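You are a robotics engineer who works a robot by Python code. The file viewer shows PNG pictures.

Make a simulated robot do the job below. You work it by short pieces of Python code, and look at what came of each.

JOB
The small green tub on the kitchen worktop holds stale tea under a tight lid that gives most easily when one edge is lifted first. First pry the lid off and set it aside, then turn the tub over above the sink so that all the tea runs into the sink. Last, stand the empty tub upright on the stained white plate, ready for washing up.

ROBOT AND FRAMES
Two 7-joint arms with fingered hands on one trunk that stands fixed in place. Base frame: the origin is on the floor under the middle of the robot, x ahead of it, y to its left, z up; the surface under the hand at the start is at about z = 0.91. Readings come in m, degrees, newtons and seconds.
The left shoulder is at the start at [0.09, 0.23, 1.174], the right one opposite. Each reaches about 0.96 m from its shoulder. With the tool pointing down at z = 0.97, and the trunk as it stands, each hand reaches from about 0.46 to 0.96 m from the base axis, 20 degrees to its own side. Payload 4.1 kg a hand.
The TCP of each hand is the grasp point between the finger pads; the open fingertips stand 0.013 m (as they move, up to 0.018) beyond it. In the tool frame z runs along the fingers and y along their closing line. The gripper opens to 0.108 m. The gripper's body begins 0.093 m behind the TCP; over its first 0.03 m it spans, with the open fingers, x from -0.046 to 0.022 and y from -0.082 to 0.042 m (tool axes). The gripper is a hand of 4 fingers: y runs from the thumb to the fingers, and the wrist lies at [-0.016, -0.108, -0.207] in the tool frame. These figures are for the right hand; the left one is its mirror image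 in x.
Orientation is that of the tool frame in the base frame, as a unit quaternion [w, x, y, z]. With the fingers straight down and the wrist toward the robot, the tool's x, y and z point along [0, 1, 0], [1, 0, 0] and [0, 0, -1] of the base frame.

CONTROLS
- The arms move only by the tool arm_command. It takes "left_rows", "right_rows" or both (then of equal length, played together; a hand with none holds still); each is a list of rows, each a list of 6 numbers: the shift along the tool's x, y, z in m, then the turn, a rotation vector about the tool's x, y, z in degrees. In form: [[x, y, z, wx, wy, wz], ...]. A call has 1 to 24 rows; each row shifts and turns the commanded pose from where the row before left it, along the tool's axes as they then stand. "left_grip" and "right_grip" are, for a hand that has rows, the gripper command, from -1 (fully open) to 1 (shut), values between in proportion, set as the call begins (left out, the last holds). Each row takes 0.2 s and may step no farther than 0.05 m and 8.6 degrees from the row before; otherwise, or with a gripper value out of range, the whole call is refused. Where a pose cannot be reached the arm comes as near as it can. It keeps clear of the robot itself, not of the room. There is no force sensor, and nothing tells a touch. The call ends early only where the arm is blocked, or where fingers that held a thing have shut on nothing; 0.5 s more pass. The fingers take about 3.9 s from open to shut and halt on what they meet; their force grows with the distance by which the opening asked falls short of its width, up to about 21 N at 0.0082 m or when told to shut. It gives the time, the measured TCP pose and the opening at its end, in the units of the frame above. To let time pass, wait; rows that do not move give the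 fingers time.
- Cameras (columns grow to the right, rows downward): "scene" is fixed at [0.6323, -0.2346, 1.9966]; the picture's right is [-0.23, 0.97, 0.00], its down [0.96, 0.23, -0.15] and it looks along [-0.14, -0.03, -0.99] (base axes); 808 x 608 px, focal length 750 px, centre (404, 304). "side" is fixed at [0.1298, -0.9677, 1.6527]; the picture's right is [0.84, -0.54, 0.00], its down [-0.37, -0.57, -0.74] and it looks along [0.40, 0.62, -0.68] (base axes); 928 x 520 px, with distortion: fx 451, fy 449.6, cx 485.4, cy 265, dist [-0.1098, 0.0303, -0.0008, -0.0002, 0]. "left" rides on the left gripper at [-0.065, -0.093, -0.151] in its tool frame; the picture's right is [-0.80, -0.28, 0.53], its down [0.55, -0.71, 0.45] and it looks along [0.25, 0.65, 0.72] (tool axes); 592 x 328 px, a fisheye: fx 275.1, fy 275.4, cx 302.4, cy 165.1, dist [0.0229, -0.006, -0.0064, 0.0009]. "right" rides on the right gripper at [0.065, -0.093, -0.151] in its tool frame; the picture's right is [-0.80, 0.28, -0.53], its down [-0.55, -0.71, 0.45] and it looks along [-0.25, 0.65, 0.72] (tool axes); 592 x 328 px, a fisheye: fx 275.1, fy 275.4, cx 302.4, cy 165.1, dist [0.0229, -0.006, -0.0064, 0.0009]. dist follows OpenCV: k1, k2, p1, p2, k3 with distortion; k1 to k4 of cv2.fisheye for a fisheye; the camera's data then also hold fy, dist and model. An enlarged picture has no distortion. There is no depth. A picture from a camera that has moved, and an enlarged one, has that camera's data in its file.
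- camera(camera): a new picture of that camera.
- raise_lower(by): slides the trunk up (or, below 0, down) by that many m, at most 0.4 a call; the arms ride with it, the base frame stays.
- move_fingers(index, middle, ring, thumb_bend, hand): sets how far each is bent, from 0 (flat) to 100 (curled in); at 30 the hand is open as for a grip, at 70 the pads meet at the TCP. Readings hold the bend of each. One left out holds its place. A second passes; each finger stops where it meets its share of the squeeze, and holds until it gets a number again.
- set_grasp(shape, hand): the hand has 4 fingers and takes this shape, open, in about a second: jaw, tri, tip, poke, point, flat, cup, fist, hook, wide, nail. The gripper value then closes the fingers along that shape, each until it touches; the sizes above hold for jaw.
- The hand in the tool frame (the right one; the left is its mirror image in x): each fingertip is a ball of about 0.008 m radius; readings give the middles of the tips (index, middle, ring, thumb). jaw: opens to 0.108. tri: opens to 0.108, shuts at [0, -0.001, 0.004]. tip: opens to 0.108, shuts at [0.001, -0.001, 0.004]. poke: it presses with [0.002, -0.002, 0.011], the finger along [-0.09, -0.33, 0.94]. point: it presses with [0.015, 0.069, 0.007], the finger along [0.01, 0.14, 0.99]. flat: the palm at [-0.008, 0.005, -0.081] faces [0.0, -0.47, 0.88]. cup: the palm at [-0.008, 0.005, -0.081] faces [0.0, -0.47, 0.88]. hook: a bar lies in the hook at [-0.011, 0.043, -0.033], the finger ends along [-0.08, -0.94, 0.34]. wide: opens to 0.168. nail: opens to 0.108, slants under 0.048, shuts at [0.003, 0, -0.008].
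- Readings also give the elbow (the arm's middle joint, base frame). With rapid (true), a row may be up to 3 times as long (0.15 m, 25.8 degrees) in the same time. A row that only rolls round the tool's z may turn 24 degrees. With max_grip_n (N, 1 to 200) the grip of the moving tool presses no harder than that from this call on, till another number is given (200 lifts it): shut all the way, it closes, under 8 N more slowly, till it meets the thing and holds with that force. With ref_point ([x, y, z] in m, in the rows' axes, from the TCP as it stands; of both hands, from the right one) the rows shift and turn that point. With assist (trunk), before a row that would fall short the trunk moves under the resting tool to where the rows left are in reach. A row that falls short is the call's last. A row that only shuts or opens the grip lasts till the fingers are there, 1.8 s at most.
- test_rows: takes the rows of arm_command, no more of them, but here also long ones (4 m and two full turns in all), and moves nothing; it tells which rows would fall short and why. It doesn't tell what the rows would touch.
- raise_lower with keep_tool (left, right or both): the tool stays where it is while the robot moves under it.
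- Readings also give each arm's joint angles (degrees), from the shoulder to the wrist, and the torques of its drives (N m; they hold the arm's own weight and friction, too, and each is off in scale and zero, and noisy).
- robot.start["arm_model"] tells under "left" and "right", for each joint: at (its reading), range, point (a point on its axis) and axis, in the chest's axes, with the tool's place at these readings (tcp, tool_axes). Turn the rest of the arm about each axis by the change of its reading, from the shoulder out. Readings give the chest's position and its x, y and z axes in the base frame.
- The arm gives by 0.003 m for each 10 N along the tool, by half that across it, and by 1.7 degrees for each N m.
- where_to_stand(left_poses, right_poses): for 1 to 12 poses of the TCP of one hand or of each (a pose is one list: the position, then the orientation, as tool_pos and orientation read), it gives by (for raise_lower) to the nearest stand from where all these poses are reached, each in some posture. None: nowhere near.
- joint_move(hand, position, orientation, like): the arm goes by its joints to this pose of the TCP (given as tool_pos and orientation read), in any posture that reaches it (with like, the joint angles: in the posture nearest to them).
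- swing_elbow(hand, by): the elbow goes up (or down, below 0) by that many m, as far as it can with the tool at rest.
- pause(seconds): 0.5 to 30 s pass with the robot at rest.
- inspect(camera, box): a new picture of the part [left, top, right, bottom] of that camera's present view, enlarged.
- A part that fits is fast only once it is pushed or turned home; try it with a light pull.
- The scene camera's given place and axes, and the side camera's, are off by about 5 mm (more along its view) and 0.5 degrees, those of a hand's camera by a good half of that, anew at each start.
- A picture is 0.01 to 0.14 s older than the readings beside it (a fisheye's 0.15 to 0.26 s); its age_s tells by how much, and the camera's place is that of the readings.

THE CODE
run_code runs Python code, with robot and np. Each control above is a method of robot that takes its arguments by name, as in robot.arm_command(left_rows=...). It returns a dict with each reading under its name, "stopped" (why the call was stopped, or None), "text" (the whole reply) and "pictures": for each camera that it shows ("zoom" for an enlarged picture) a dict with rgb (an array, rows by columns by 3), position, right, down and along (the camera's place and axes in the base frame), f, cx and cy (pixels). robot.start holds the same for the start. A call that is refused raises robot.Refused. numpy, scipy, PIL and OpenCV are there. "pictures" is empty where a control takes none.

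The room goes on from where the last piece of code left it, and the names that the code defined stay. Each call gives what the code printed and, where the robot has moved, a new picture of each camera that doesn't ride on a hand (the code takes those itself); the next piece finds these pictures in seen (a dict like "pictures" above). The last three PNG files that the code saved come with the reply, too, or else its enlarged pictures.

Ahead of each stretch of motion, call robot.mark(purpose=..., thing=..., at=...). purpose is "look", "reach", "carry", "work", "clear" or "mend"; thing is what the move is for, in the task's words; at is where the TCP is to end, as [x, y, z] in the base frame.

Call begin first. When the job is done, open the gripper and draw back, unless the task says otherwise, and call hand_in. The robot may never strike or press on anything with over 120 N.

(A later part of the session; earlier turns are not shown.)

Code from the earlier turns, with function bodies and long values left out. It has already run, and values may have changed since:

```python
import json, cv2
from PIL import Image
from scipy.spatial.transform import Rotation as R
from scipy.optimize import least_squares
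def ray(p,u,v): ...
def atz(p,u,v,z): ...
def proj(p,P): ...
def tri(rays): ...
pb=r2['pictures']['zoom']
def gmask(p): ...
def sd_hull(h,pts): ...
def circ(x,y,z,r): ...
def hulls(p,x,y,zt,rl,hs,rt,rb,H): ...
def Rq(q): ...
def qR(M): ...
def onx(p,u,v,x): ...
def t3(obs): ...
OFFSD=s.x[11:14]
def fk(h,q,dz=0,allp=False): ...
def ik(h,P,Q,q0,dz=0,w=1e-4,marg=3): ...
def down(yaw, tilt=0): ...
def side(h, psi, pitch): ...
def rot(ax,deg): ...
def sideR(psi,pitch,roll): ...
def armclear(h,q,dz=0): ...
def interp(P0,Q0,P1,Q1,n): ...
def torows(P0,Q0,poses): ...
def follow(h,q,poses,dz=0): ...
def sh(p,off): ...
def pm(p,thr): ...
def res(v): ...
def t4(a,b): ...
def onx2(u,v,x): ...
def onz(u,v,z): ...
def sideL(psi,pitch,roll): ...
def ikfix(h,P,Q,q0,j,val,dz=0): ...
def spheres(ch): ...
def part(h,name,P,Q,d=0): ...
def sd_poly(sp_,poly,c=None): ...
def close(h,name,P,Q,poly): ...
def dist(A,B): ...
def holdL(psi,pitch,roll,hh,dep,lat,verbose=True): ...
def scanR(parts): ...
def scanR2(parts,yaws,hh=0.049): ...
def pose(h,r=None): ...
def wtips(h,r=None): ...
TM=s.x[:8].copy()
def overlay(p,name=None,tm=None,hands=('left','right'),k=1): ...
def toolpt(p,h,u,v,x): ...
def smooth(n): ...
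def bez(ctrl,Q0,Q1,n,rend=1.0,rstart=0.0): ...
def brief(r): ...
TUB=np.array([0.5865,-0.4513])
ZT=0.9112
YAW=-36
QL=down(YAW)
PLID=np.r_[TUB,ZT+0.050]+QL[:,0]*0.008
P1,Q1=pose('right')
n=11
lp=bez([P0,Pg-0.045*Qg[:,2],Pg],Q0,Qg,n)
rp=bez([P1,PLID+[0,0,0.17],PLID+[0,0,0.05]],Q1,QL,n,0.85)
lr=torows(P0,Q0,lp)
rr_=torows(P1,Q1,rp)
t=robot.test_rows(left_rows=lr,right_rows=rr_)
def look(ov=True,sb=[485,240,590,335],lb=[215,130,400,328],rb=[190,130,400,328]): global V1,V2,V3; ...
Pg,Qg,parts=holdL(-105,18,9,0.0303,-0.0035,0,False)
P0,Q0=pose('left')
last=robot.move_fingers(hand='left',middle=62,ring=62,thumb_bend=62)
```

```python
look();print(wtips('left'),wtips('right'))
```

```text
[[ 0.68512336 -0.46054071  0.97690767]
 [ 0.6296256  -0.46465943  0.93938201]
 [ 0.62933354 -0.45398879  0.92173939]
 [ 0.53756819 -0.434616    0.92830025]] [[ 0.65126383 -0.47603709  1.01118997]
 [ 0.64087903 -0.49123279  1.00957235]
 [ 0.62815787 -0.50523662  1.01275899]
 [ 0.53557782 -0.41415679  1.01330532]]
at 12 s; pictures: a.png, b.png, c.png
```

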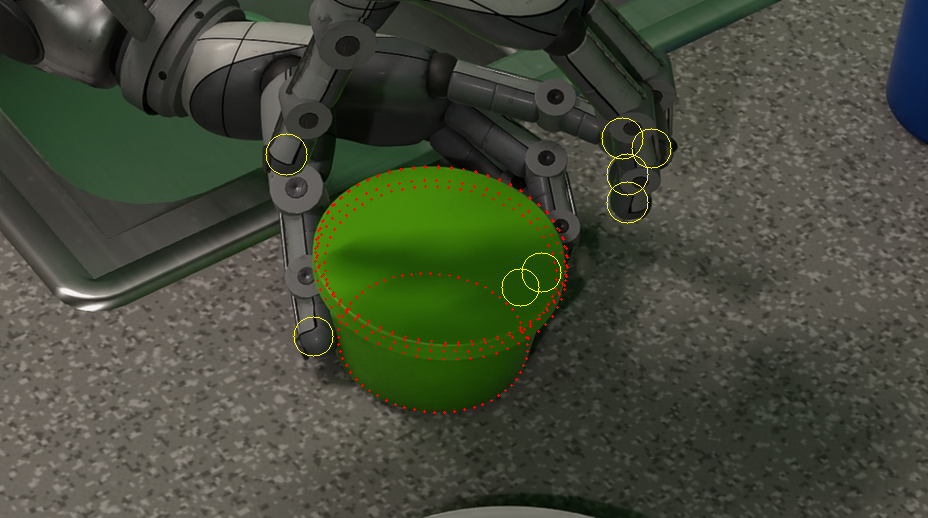

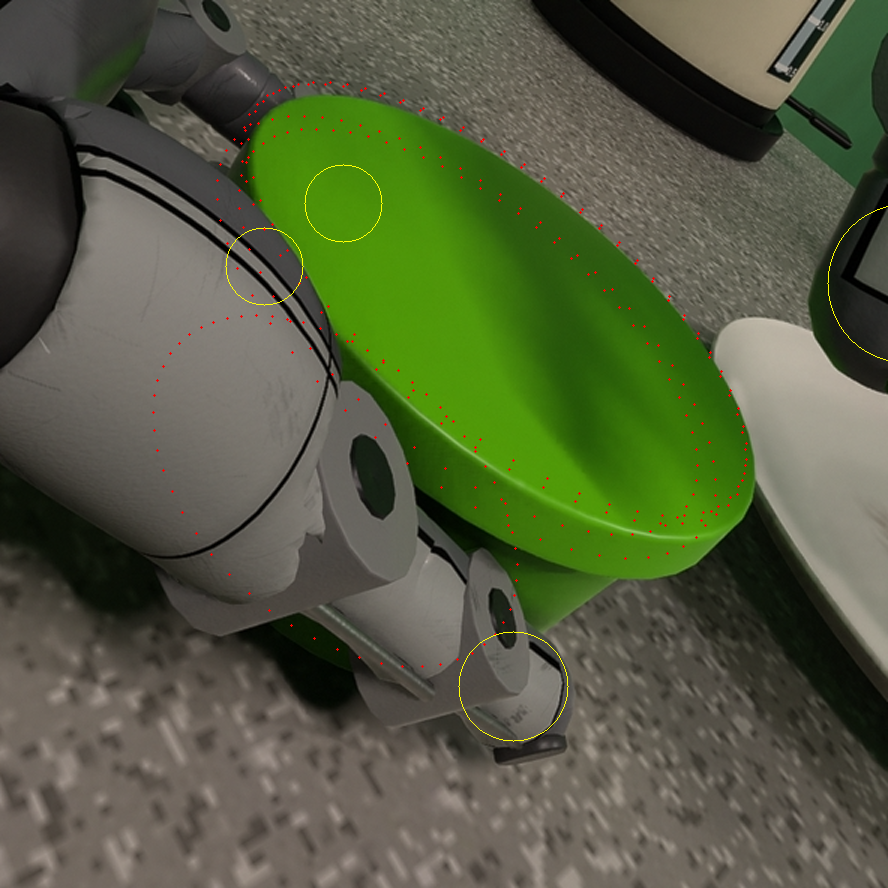

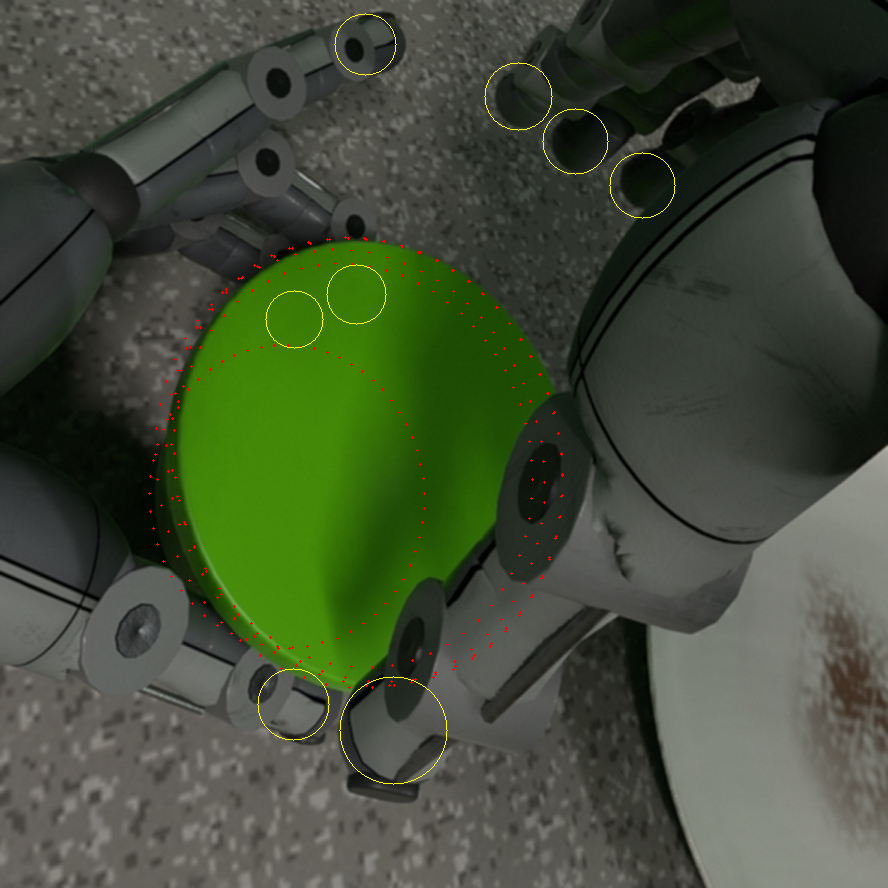

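```python
TUB=np.array([0.5857,-0.4515]);TM[:3]=[*TUB,0.9635]
PLID=np.r_[TUB,0.9595]+QL[:,0]*0.008
robot.mark(purpose='reach',thing='lid',at=[float(v) for v in PLID])
P1,Q1=pose('right')
last=robot.arm_command(right_rows=torows(P1,Q1,bez([P1,PLID],Q1,QL,5)));brief(last);print(PLID)
look(lb=[250,110,470,328])
```

```text
t 14.3 stopped None
left [0.5874, -0.4482, 0.9428] [0.394, 0.677, 0.441, -0.438] gap 0.1426 fingers [3.0, 43.0, 48.0, 32.0] 
   tips [[-0.0128, 0.1007, -0.0227], [0.0091, 0.0434, 0.0049], [0.0281, 0.0367, 0.0016], [0.0062, -0.0538, 0.0044]] 
   q [94.1, -6.2, -108.0, 44.0, -82.0, -18.2, -92.7] tq [22.79, 6.99, 6.99, -3.48, 0.66, -0.54, -0.45] elb [0.4316, 0.0561, 1.1285]
right [0.589, -0.445, 0.9595] [-0.001, 0.891, 0.455, 0.0] gap 0.116 fingers [28.0, 27.0, 28.0, 26.0] 
   tips [[0.009, 0.0664, 0.0023], [-0.0094, 0.0669, 0.0039], [-0.0282, 0.0648, 0.0007], [-0.0087, -0.0636, 0.0004]] 
   q [-48.6, 137.5, 25.8, 120.9, 58.4, -47.4, 111.6] tq [11.9, 5.06, 5.78, -2.74, -0.66, -0.28, 0.01] elb [0.2276, -0.5107, 1.3557]
chest [0.0054, -0.0022, 1.1438]
[ 0.59040228 -0.44502786  0.9595    ]
at 14 s; pictures: scene, side, a.png, b.png, c.png
```

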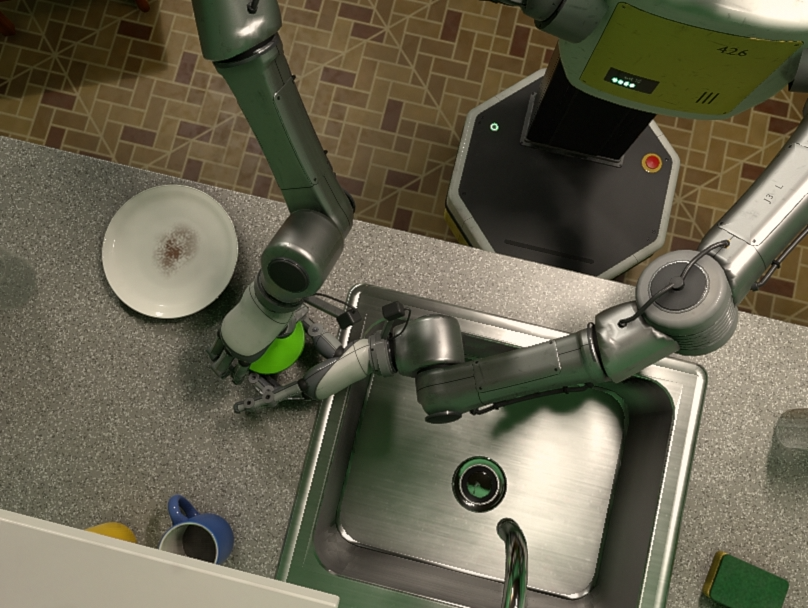

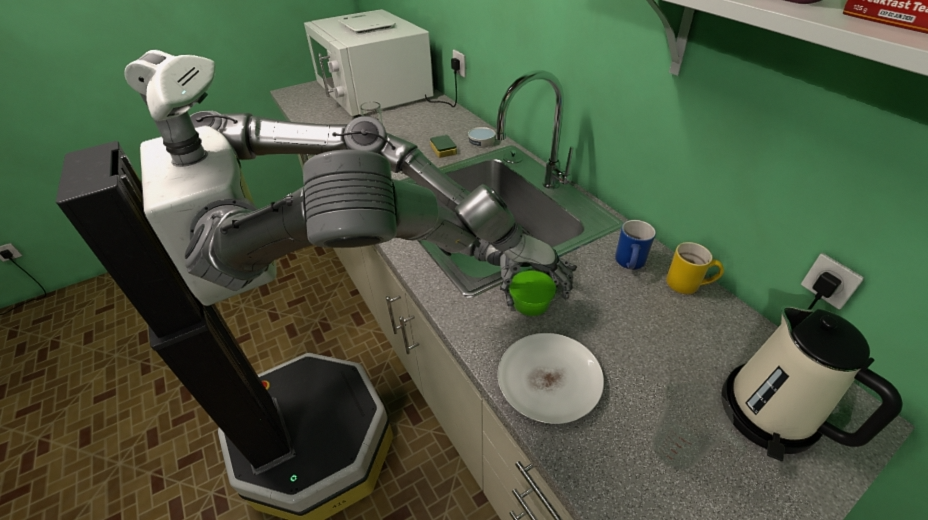

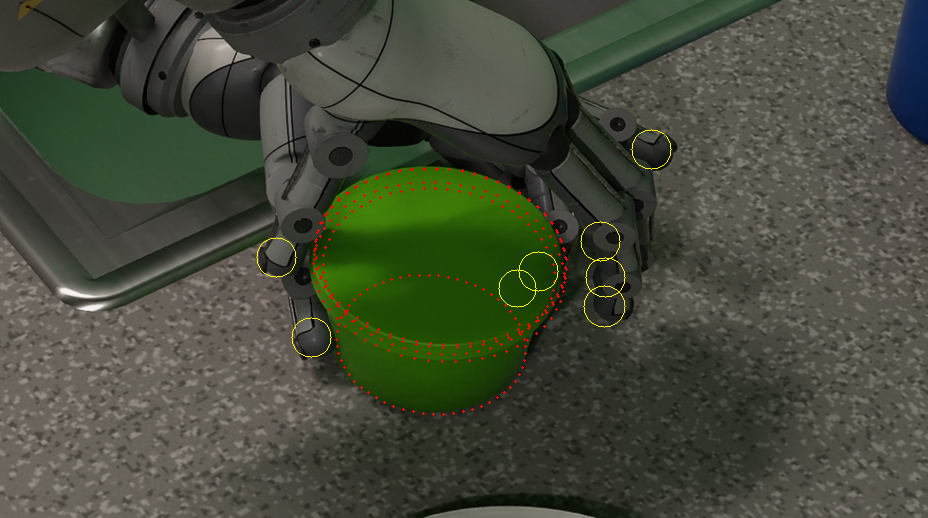

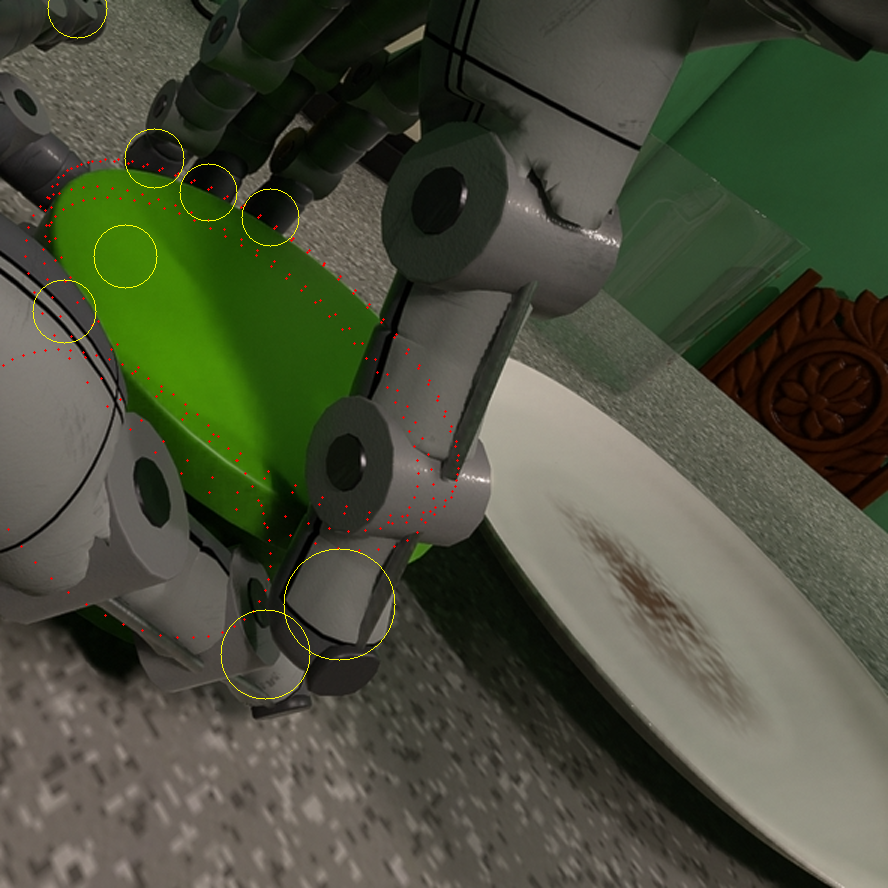

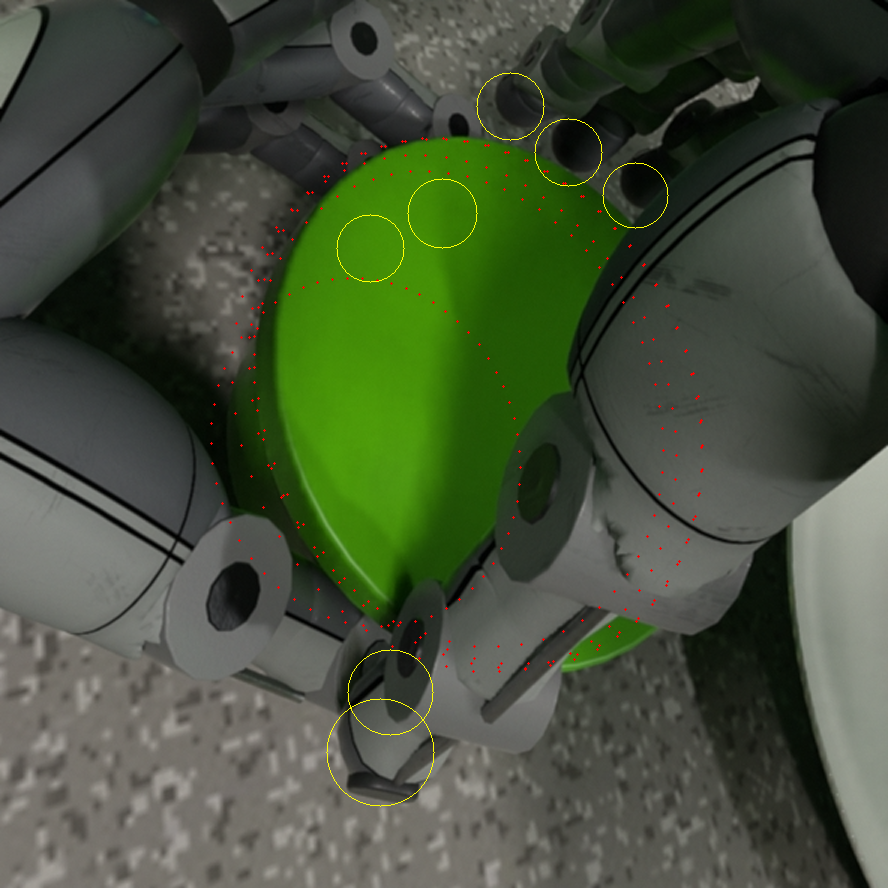

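```python
last=robot.arm_command(right_rows=[[0,0,0,0,0,0]],right_grip=1);brief(last)
look(False,lb=[250,110,470,328]);print(wtips('right'))
```

```text
t 15.8 stopped None
left [0.5876, -0.4485, 0.9428] [0.395, 0.677, 0.441, -0.438] gap 0.1425 fingers [3.0, 43.0, 48.0, 32.0] 
   tips [[-0.0128, 0.1007, -0.0227], [0.0091, 0.0434, 0.0049], [0.0281, 0.0367, 0.0016], [0.0062, -0.0538, 0.0044]] 
   q [94.0, -6.2, -107.9, 44.0, -81.8, -18.2, -92.9] tq [22.21, 7.62, 7.51, -2.83, 0.58, -0.48, -0.43] elb [0.4316, 0.0561, 1.1285]
right [0.5889, -0.4447, 0.9594] [0.002, 0.891, 0.454, -0.001] gap 0.0918 jaw [39.0, 37.0, 40.0, 34.0] 
   tips [[0.0095, 0.0481, 0.0037], [-0.0101, 0.052, 0.0035], [-0.0283, 0.0488, -0.0004], [-0.0068, -0.058, 0.002]] 
   q [-48.7, 137.8, 25.8, 121.0, 58.1, -47.8, 112.0] tq [11.19, 6.33, 5.23, -2.3, -0.85, -0.75, 0.0] elb [0.2283, -0.5118, 1.3593]
chest [0.0054, -0.0022, 1.1438]
[[ 0.63339827 -0.46530213  0.95579361]
 [ 0.62503325 -0.48345034  0.95607449]
 [ 0.61174687 -0.49627627  0.96003143]
 [ 0.53797949 -0.41612017  0.95727044]]
at 16 s; pictures: scene, side, a.png, b.png, c.png
```

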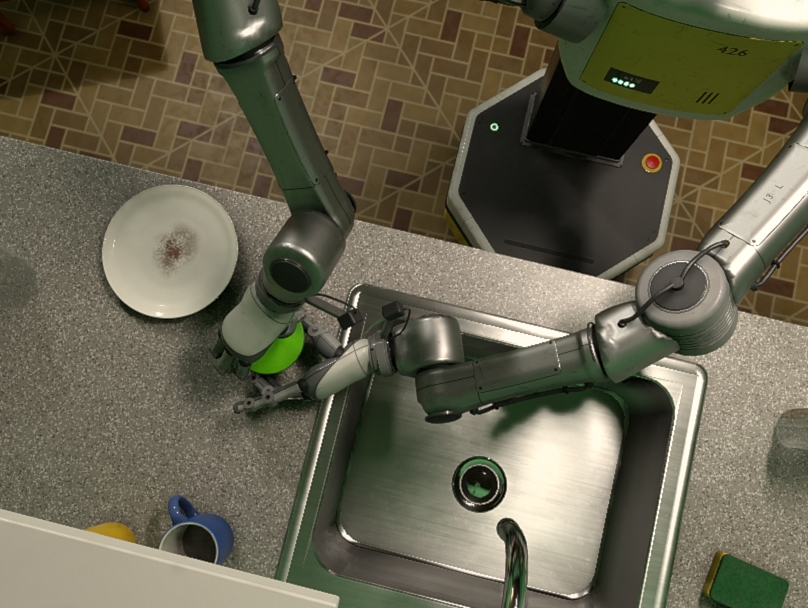

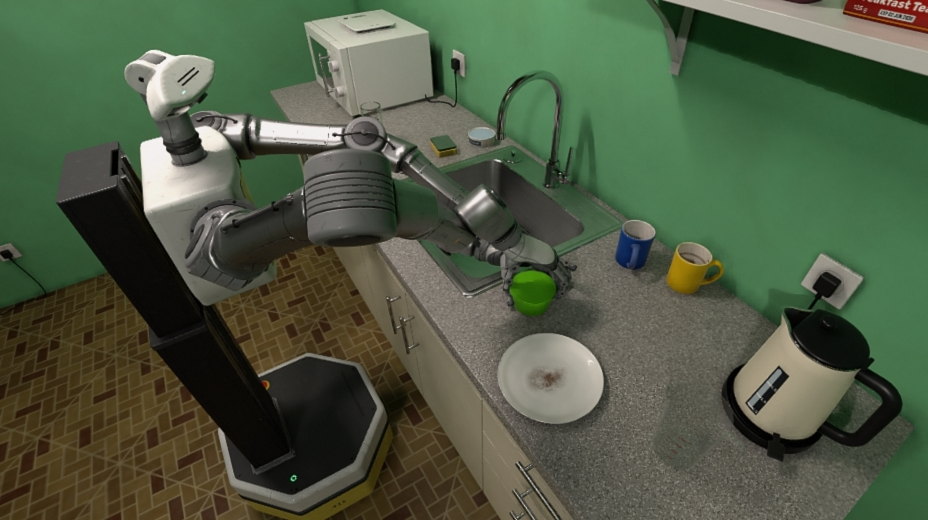

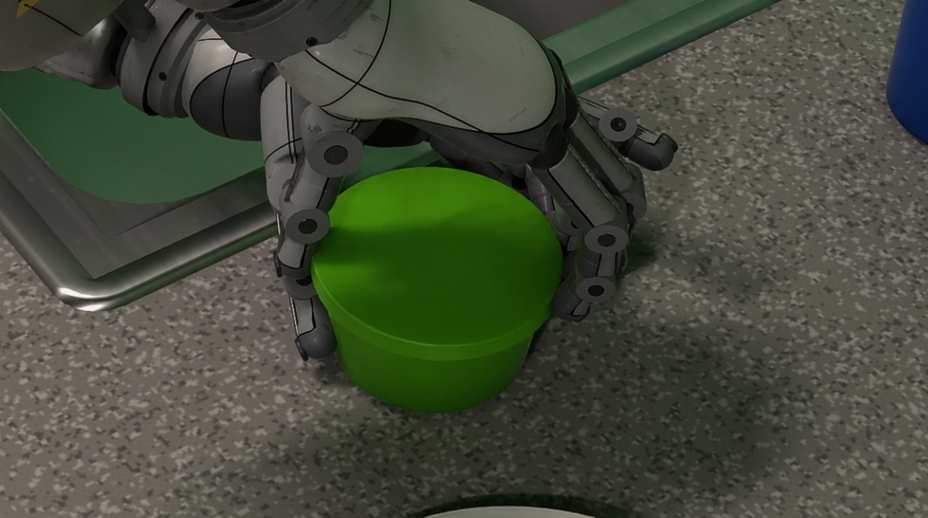

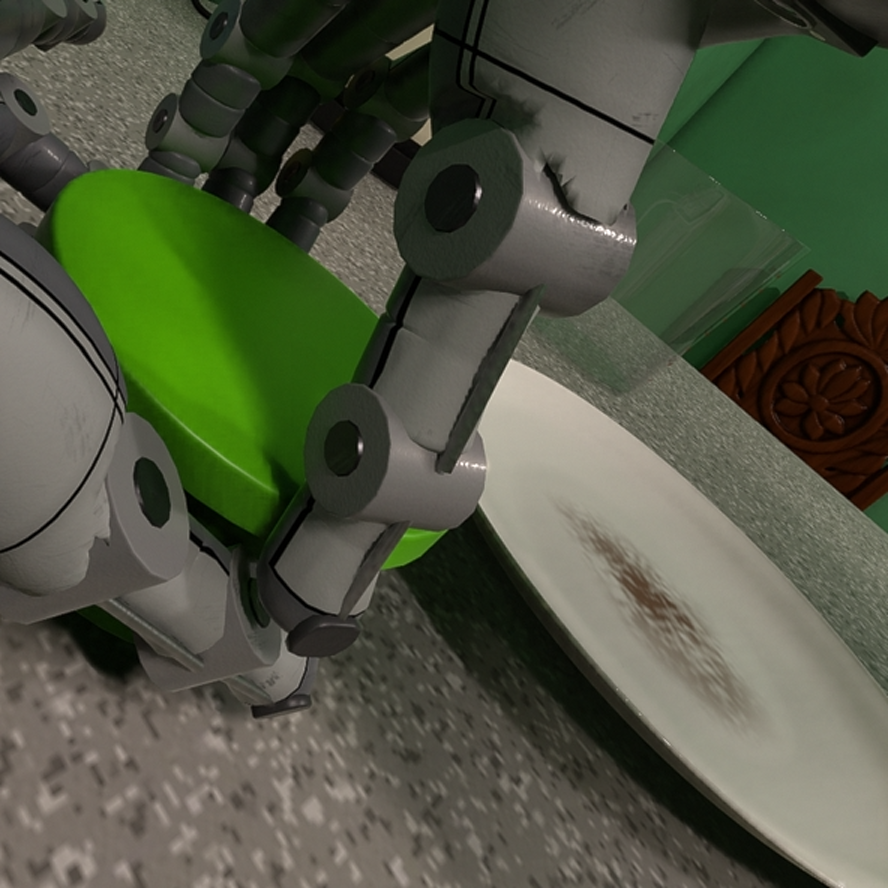

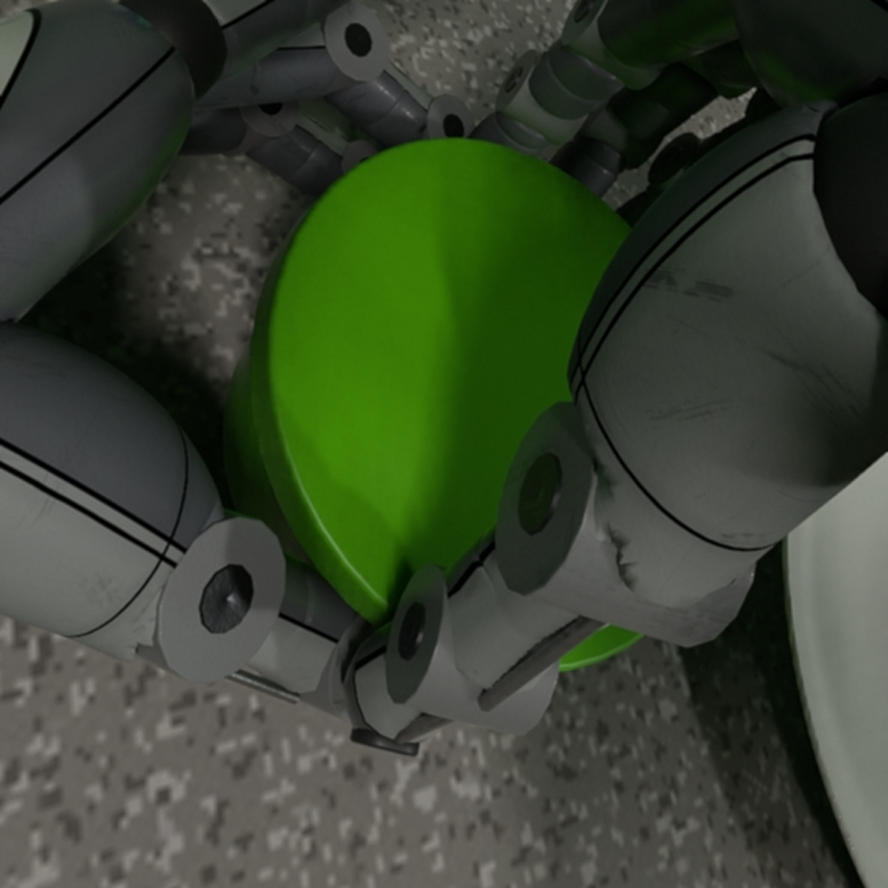

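```python
PG0,QG0=pose('right')
REF=[-0.009,-0.048,-0.002]
rows=[[0,0,0,-1.5,0,0]]*4
print(robot.test_rows(right_rows=[[0,0,0,-4,0,0]]*4)['text'])
robot.mark(purpose='work',thing='lid',at=[float(v) for v in PG0+[0,0,0.005]])
last=robot.arm_command(right_rows=rows,ref_point=REF);brief(last)
look(False,lb=[230,110,450,328]);print(wtips('right'))
```

```text
every row is in reach
right fingertips at the last pose, as now bent (base frame): [[0.635, -0.465, 0.968], [0.625, -0.483, 0.969], [0.612, -0.495, 0.972], [0.541, -0.418, 0.94]]
t 17.1 stopped None
left [0.5878, -0.4497, 0.9405] [0.4, 0.678, 0.438, -0.434] gap 0.1426 fingers [3.0, 44.0, 48.0, 32.0] 
   tips [[-0.0128, 0.1007, -0.0227], [0.0077, 0.0423, 0.006], [0.0266, 0.0367, 0.0018], [0.0062, -0.0538, 0.0044]] 
   q [93.7, -6.3, -107.7, 43.7, -81.5, -18.6, -94.1] tq [20.48, 6.44, 6.01, -2.73, 0.51, 0.46, -0.3] elb [0.429, 0.0565, 1.1259]
right [0.5897, -0.4446, 0.9618] [0.041, 0.89, 0.454, 0.022] gap 0.0919 jaw [40.0, 37.0, 40.0, 34.0] 
   tips [[0.0095, 0.0481, 0.0037], [-0.0101, 0.052, 0.0035], [-0.0283, 0.0488, -0.0004], [-0.0068, -0.058, 0.002]] 
   q [-49.5, 136.3, 25.8, 123.8, 48.5, -51.7, 118.8] tq [13.4, 4.28, 6.03, -3.44, -1.56, -1.68, -0.05] elb [0.2248, -0.5183, 1.3526]
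chest [0.0057, -0.0024, 1.1438]
[[ 0.63432765 -0.46522223  0.96260384]
 [ 0.62595145 -0.4833599   0.96312751]
 [ 0.6123918  -0.49601766  0.96667814]
 [ 0.53911289 -0.41630662  0.95440613]]
at 17 s; pictures: scene, side, a.png, b.png, c.png
```

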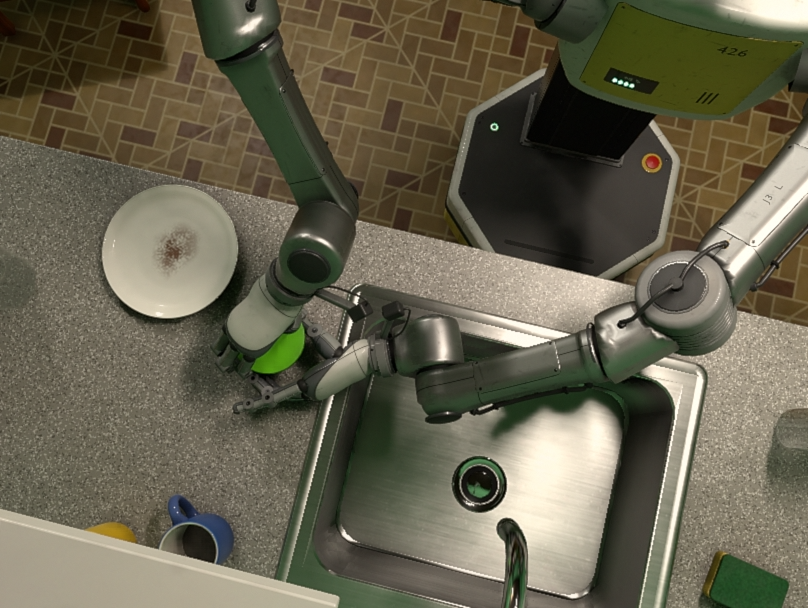

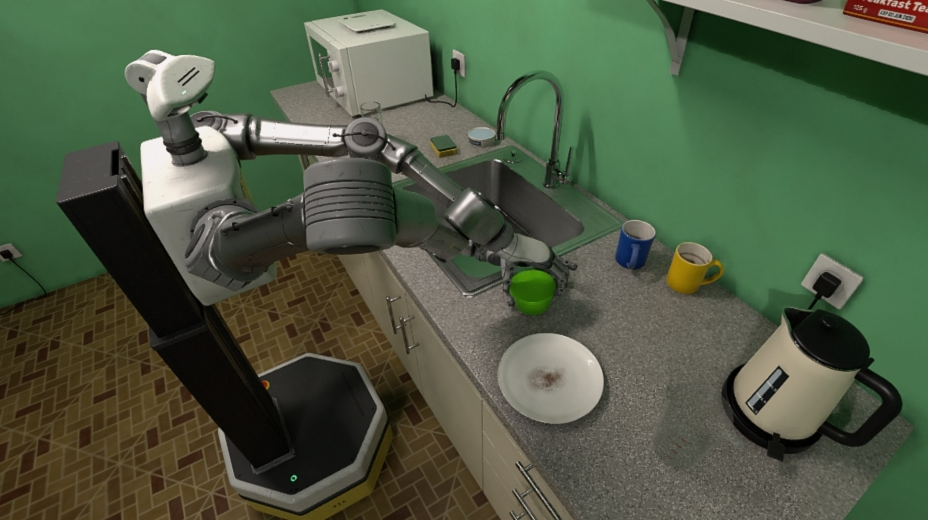

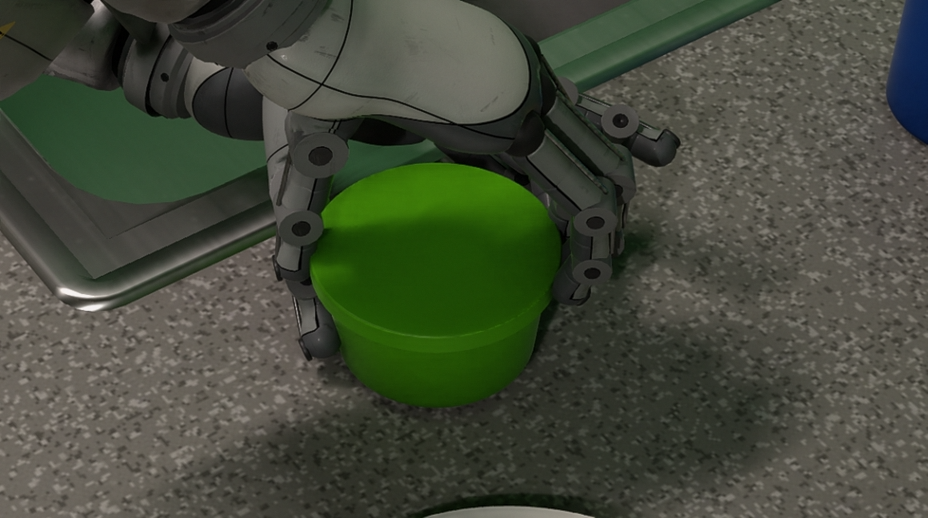

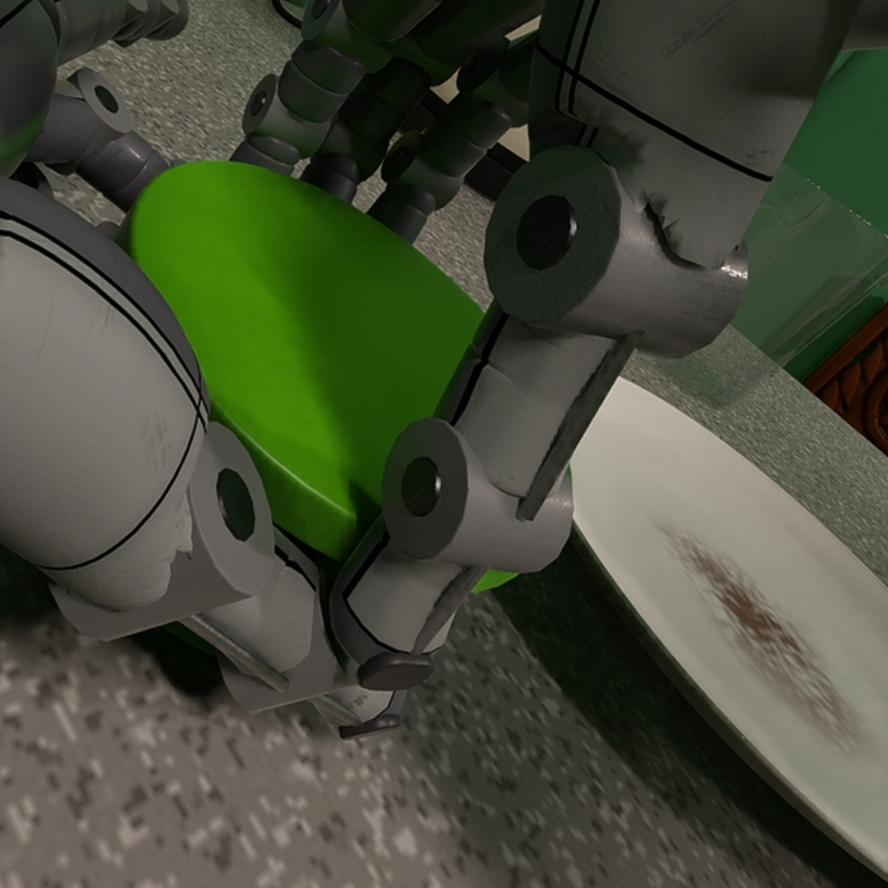

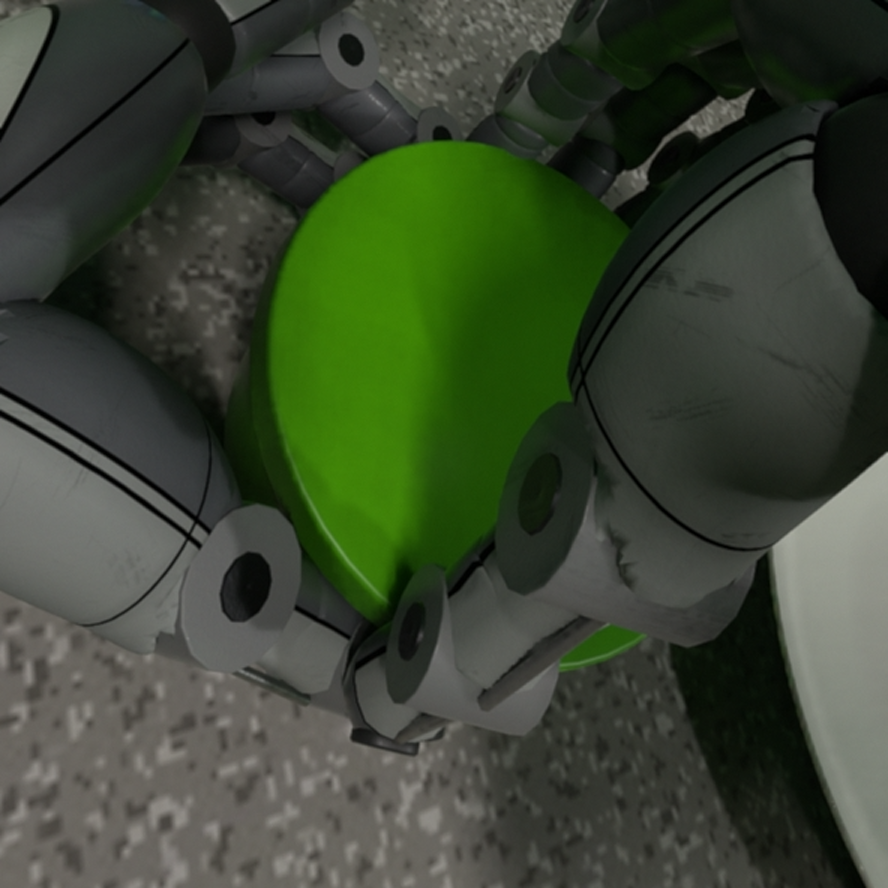

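```python
def jac(h,q):
    J=[];P,Q=fk(h,q)
    for i in range(7):
        d=np.array(q,float);d[i]+=0.01;p,M=fk(h,d)
        J.append(np.r_[p-P,R.from_matrix(M@Q.T).as_rotvec()]/np.radians(0.01))
    return np.array(J)
TL0=np.mean([[22.21,7.62,7.51,-2.83,0.58,-0.48,-0.43],[22.79,6.99,6.99,-3.48,0.66,-0.54,-0.45],[23.64,6.75,7.2,-2.67,0.68,-0.53,-0.34],[23.47,8.16,8.21,-3.37,0.86,-0.95,-0.26]],0)
TR0=np.mean([[11.19,6.33,5.23,-2.3,-0.85,-0.75,0.0],[11.9,5.06,5.78,-2.74,-0.66,-0.28,0.01]],0)
def wrench(h,t0):
    J=jac(h,last[h+'_joint angles']);w=1/np.array([.8,.8,.5,.5,.12,.12,.1])
    A=np.vstack([J*w[:,None],np.diag([1/10]*3+[1/0.8]*3)]);b=np.r_[(np.array(last[h+'_joint torques'])-t0)*w,np.zeros(6)]
    return np.linalg.lstsq(A,b,rcond=None)[0].round(2)
print(wrench('left',TL0),wrench('right',TR0))
w1=robot.inspect(camera='side',box=[494,255,574,330])['pictures']['zoom']
def gam(a,g=0.6): return (255*(a/255.)**g).astype(np.uint8)
im=overlay(sh(w1,OFFSD),hands=());Image.fromarray(gam(im)).save('a.png')
```

```text
[ 1.36 -1.97 -4.85 -0.08  0.23  0.02] [-4.74 -1.96  5.41 -0.42 -1.    0.14]
at 17 s; pictures: a.png
```

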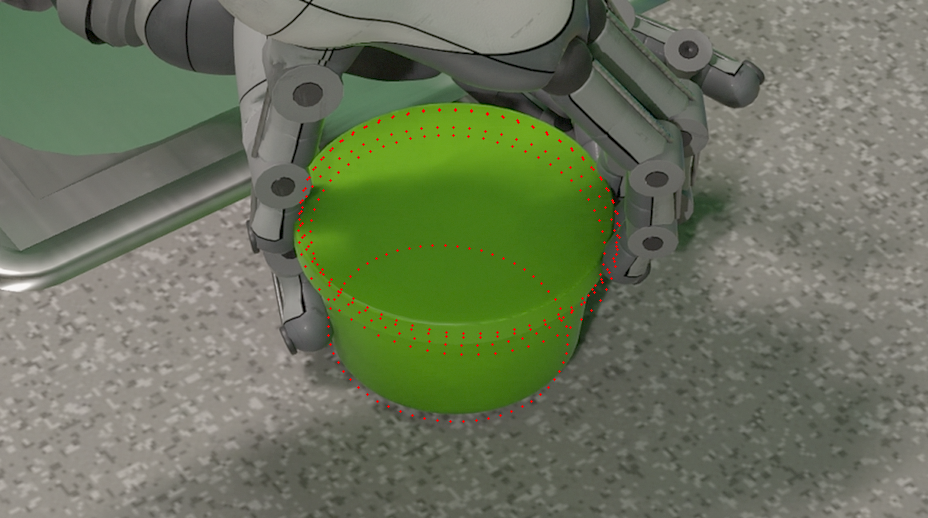

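```python
def rig(pts,c,rv): return c+pts@R.from_rotvec([rv[0],rv[1],0]).as_matrix().T
LIDPTS=np.vstack([circ(0,0,0,0.0492),circ(0,0,-0.001,0.0498),circ(0,0,-0.0086,0.0498)])
BODPTS=np.vstack([circ(0,0,0.052-0.0086,0.046),circ(0,0,0,0.0387)])
def fit2(p,name=None):
    q=sh(p,OFFSD);c=gmask(p)[::2]
    d=np.array([np.cos(np.radians(YAW)),np.sin(np.radians(YAW)),0]);ax=np.cross(d,[0,0,1.])
    def mod(v):
        l=rig(LIDPTS,np.r_[TUB,0.9646]+v[0]*d+[0,0,v[1]],ax*v[2]*10);b=rig(BODPTS,np.r_[TUB,0.9126]+v[3]*d+[0,0,v[4]],ax*v[5]*10)
        return proj(q,l),proj(q,b)
    def res(v):
        l,b=mod(v);return np.minimum(sd_hull(l,c),sd_hull(b,c))
    f=least_squares(res,[0,0.003,0.008,0.002,0.003,0.006],x_scale=0.001,loss='soft_l1')
    f=least_squares(res,f.x,x_scale=0.001,loss='cauchy')
    print('lid shift,rise mm, tilt',(f.x[:2]*1e3).round(1),np.degrees(f.x[2]*10).round(1),'body',(f.x[3:5]*1e3).round(1),np.degrees(f.x[5]*10).round(1))
    im=gam(p['rgb']).copy()
    for u,v in c: im[int(v),int(u)]=(0,0,255)
    for h in mod(f.x):
        for u,v in h[::2]: cv2.circle(im,(int(round(u)),int(round(v))),1,(255,0,0),-1)
    if name:Image.fromarray(im).save(name)
fit2(pb);fit2(w1,'a.png')
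```

```text
lid shift,rise mm, tilt [0.9 0.9] -0.7 body [1.  1.2] 0.0
lid shift,rise mm, tilt [-2.5  2.3] 4.4 body [2.4 2.7] 5.5
at 17 s; pictures: a.png
```

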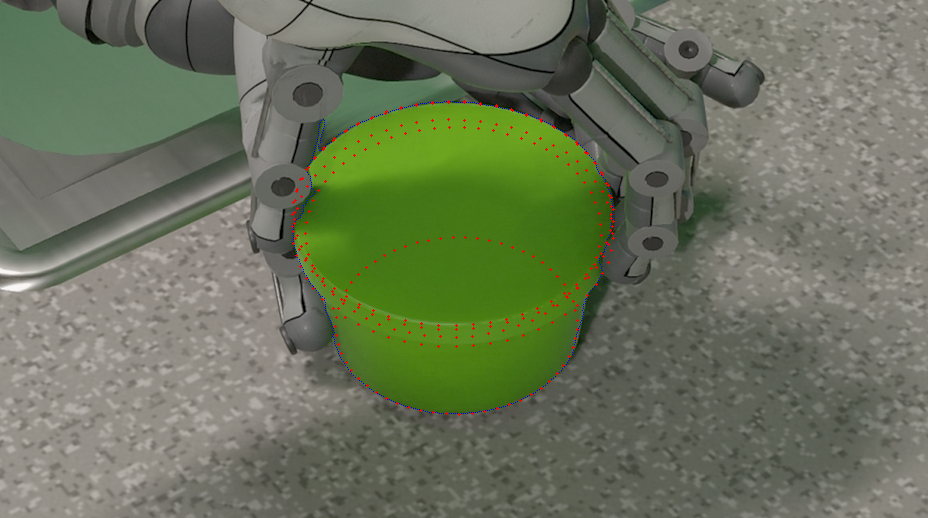

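```python
last=robot.move_fingers(hand='left',middle=100,ring=100,thumb_bend=100);brief(last)
print(wrench('left',TL0),wrench('right',TR0))
w2=robot.inspect(camera='side',box=[494,255,574,330])['pictures']['zoom'];fit2(w2,'a.png')
```

```text
t 18.4 stopped None
left [0.5887, -0.4517, 0.9415] [0.4, 0.678, 0.439, -0.433] gap 0.1417 fingers [3.0, 45.0, 49.0, 38.0] 
   tips [[-0.0128, 0.1007, -0.0227], [0.0093, 0.0414, 0.0065], [0.028, 0.0362, 0.0025], [0.0064, -0.053, 0.0014]] 
   q [93.6, -6.3, -107.6, 43.6, -81.4, -18.6, -94.3] tq [21.47, 6.82, 6.6, -2.17, 0.57, -0.1, -0.24] elb [0.4282, 0.059, 1.1231]
right [0.5906, -0.4436, 0.9618] [0.042, 0.89, 0.453, 0.021] gap 0.0924 jaw [40.0, 38.0, 40.0, 33.0] 
   tips [[0.0091, 0.0478, 0.0035], [-0.0097, 0.0501, 0.005], [-0.0269, 0.0478, -0.0001], [-0.0067, -0.0594, 0.0018]] 
   q [-49.5, 136.5, 25.9, 123.6, 48.8, -51.6, 118.7] tq [13.64, 5.11, 5.78, -4.5, -1.43, -1.46, -0.03] elb [0.2217, -0.5181, 1.3493]
chest [0.0056, -0.0024, 1.1438]
[-1.13  1.31 -2.07 -0.03  0.23  0.06] [-0.2  -2.7   3.92 -0.21 -0.39  0.07]
lid shift,rise mm, tilt [-3.   2.1] 4.1 body [1.6 3. ] 5.3
at 18 s; pictures: scene, side, a.png
```

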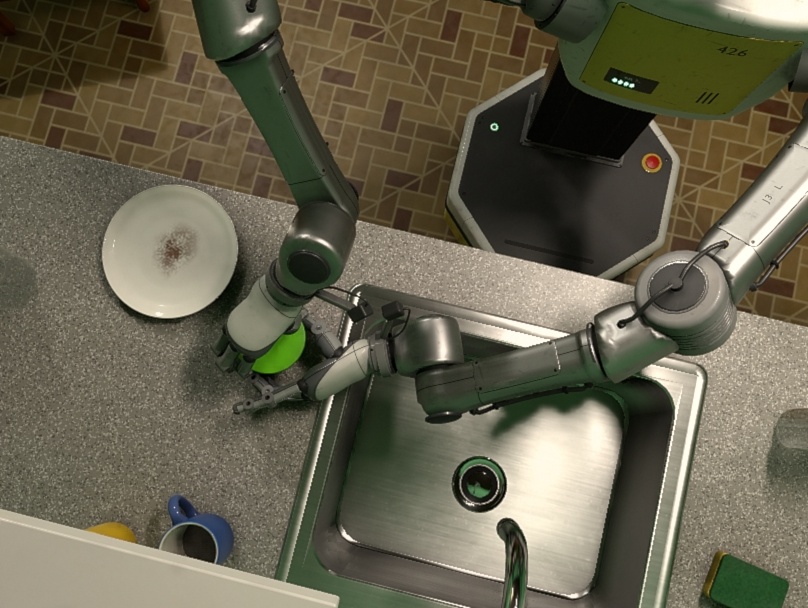

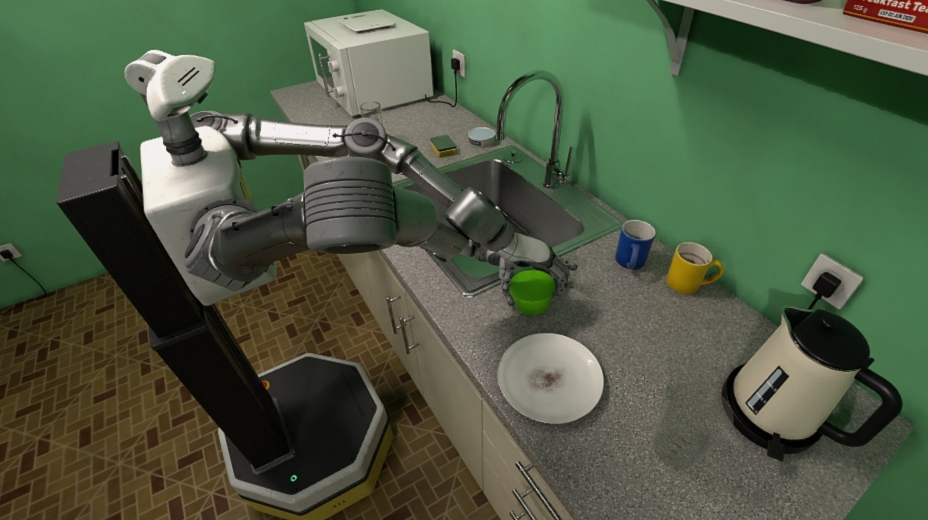

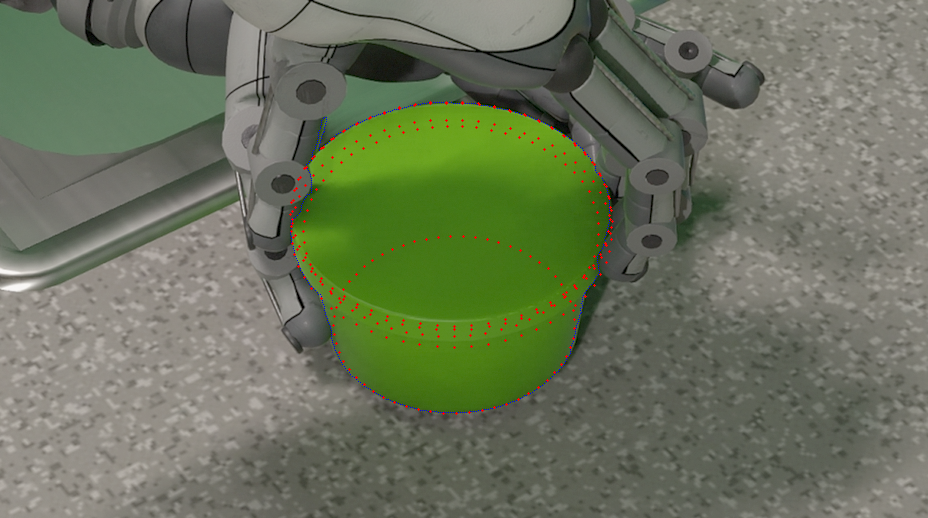

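```python
look(False,lb=[250,110,470,328]);print(wtips('left'),wtips('right'))
w=robot.inspect(camera='scene',box=[215,285,415,425])['pictures']['zoom'];Image.fromarray(gam(w['rgb'],0.7)).save('a.png')
```

```text
[[ 0.68582863 -0.46359586  0.97677234]
 [ 0.62838337 -0.46757411  0.93750714]
 [ 0.62890862 -0.45769748  0.9203343 ]
 [ 0.53998789 -0.4357911   0.92646812]] [[ 0.63469692 -0.4644416   0.96279447]
 [ 0.62559775 -0.48107245  0.96152955]
 [ 0.61323924 -0.49334675  0.96640279]
 [ 0.53897784 -0.41431765  0.95443885]]
at 18 s; pictures: b.png, c.png, a.png
```

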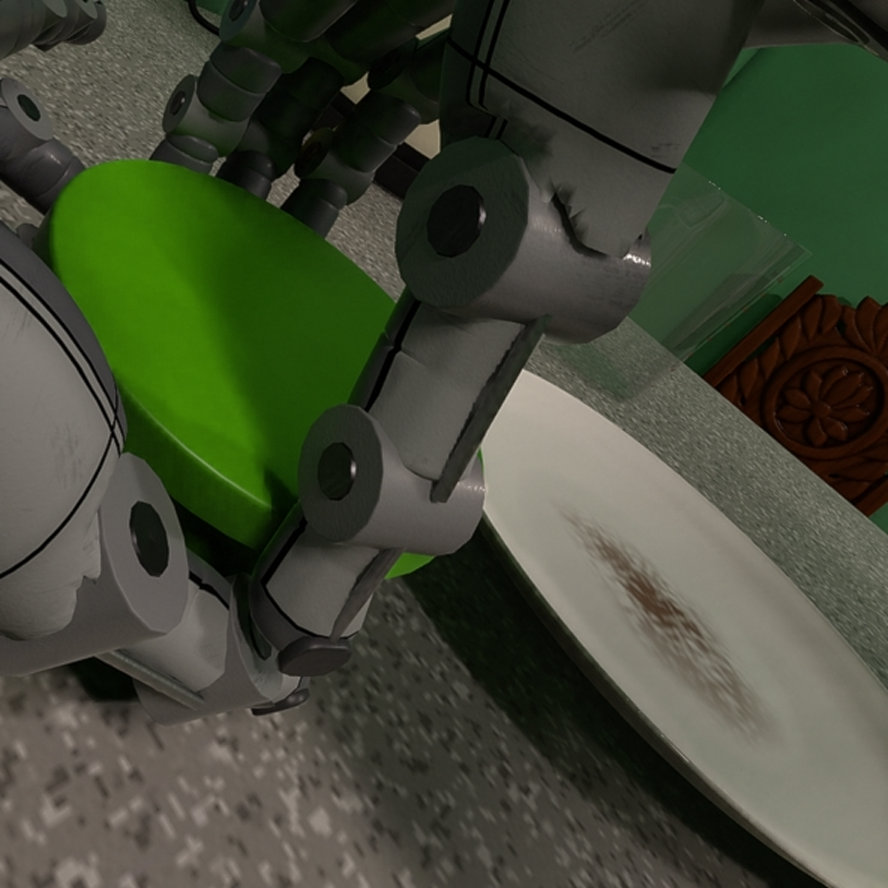

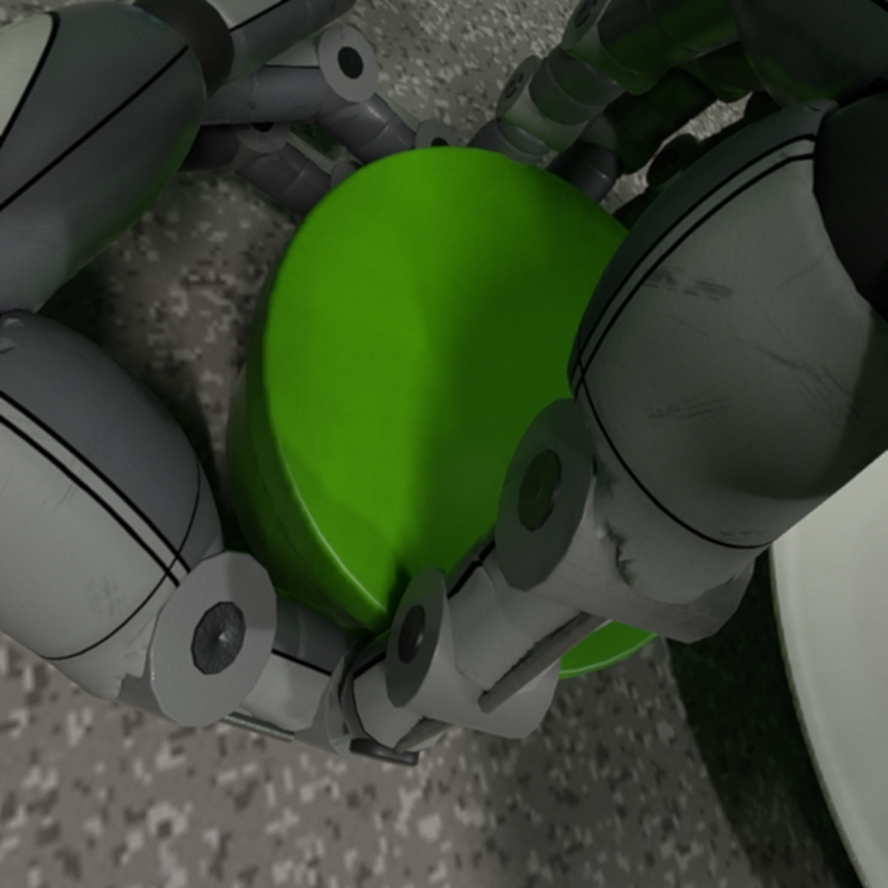

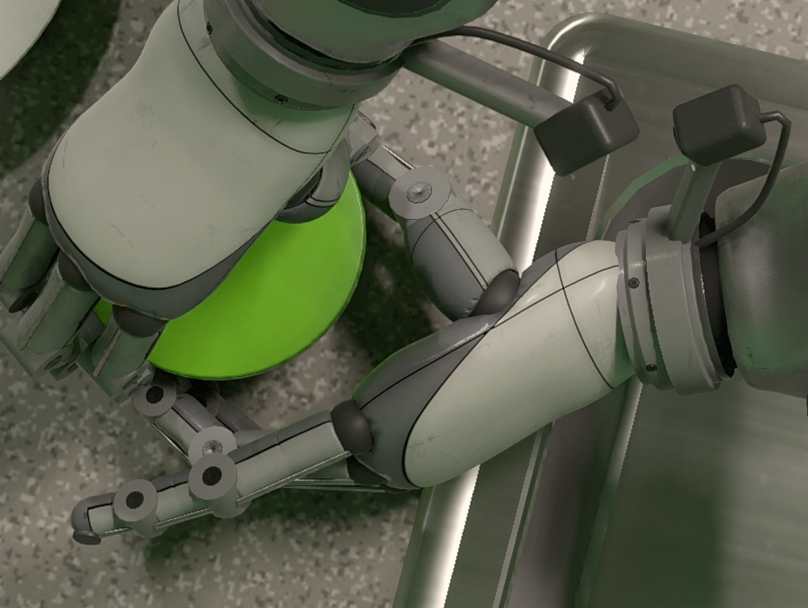

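```python
for i in range(3):
    r=robot.camera(camera='side');print(r['text'][:1500] if i==0 else (r.get('left_joint torques'),r.get('right_joint torques')))
```

```text
taken
(None, None)
(None, None)
at 18 s; pictures: none, as the robot has not moved
```

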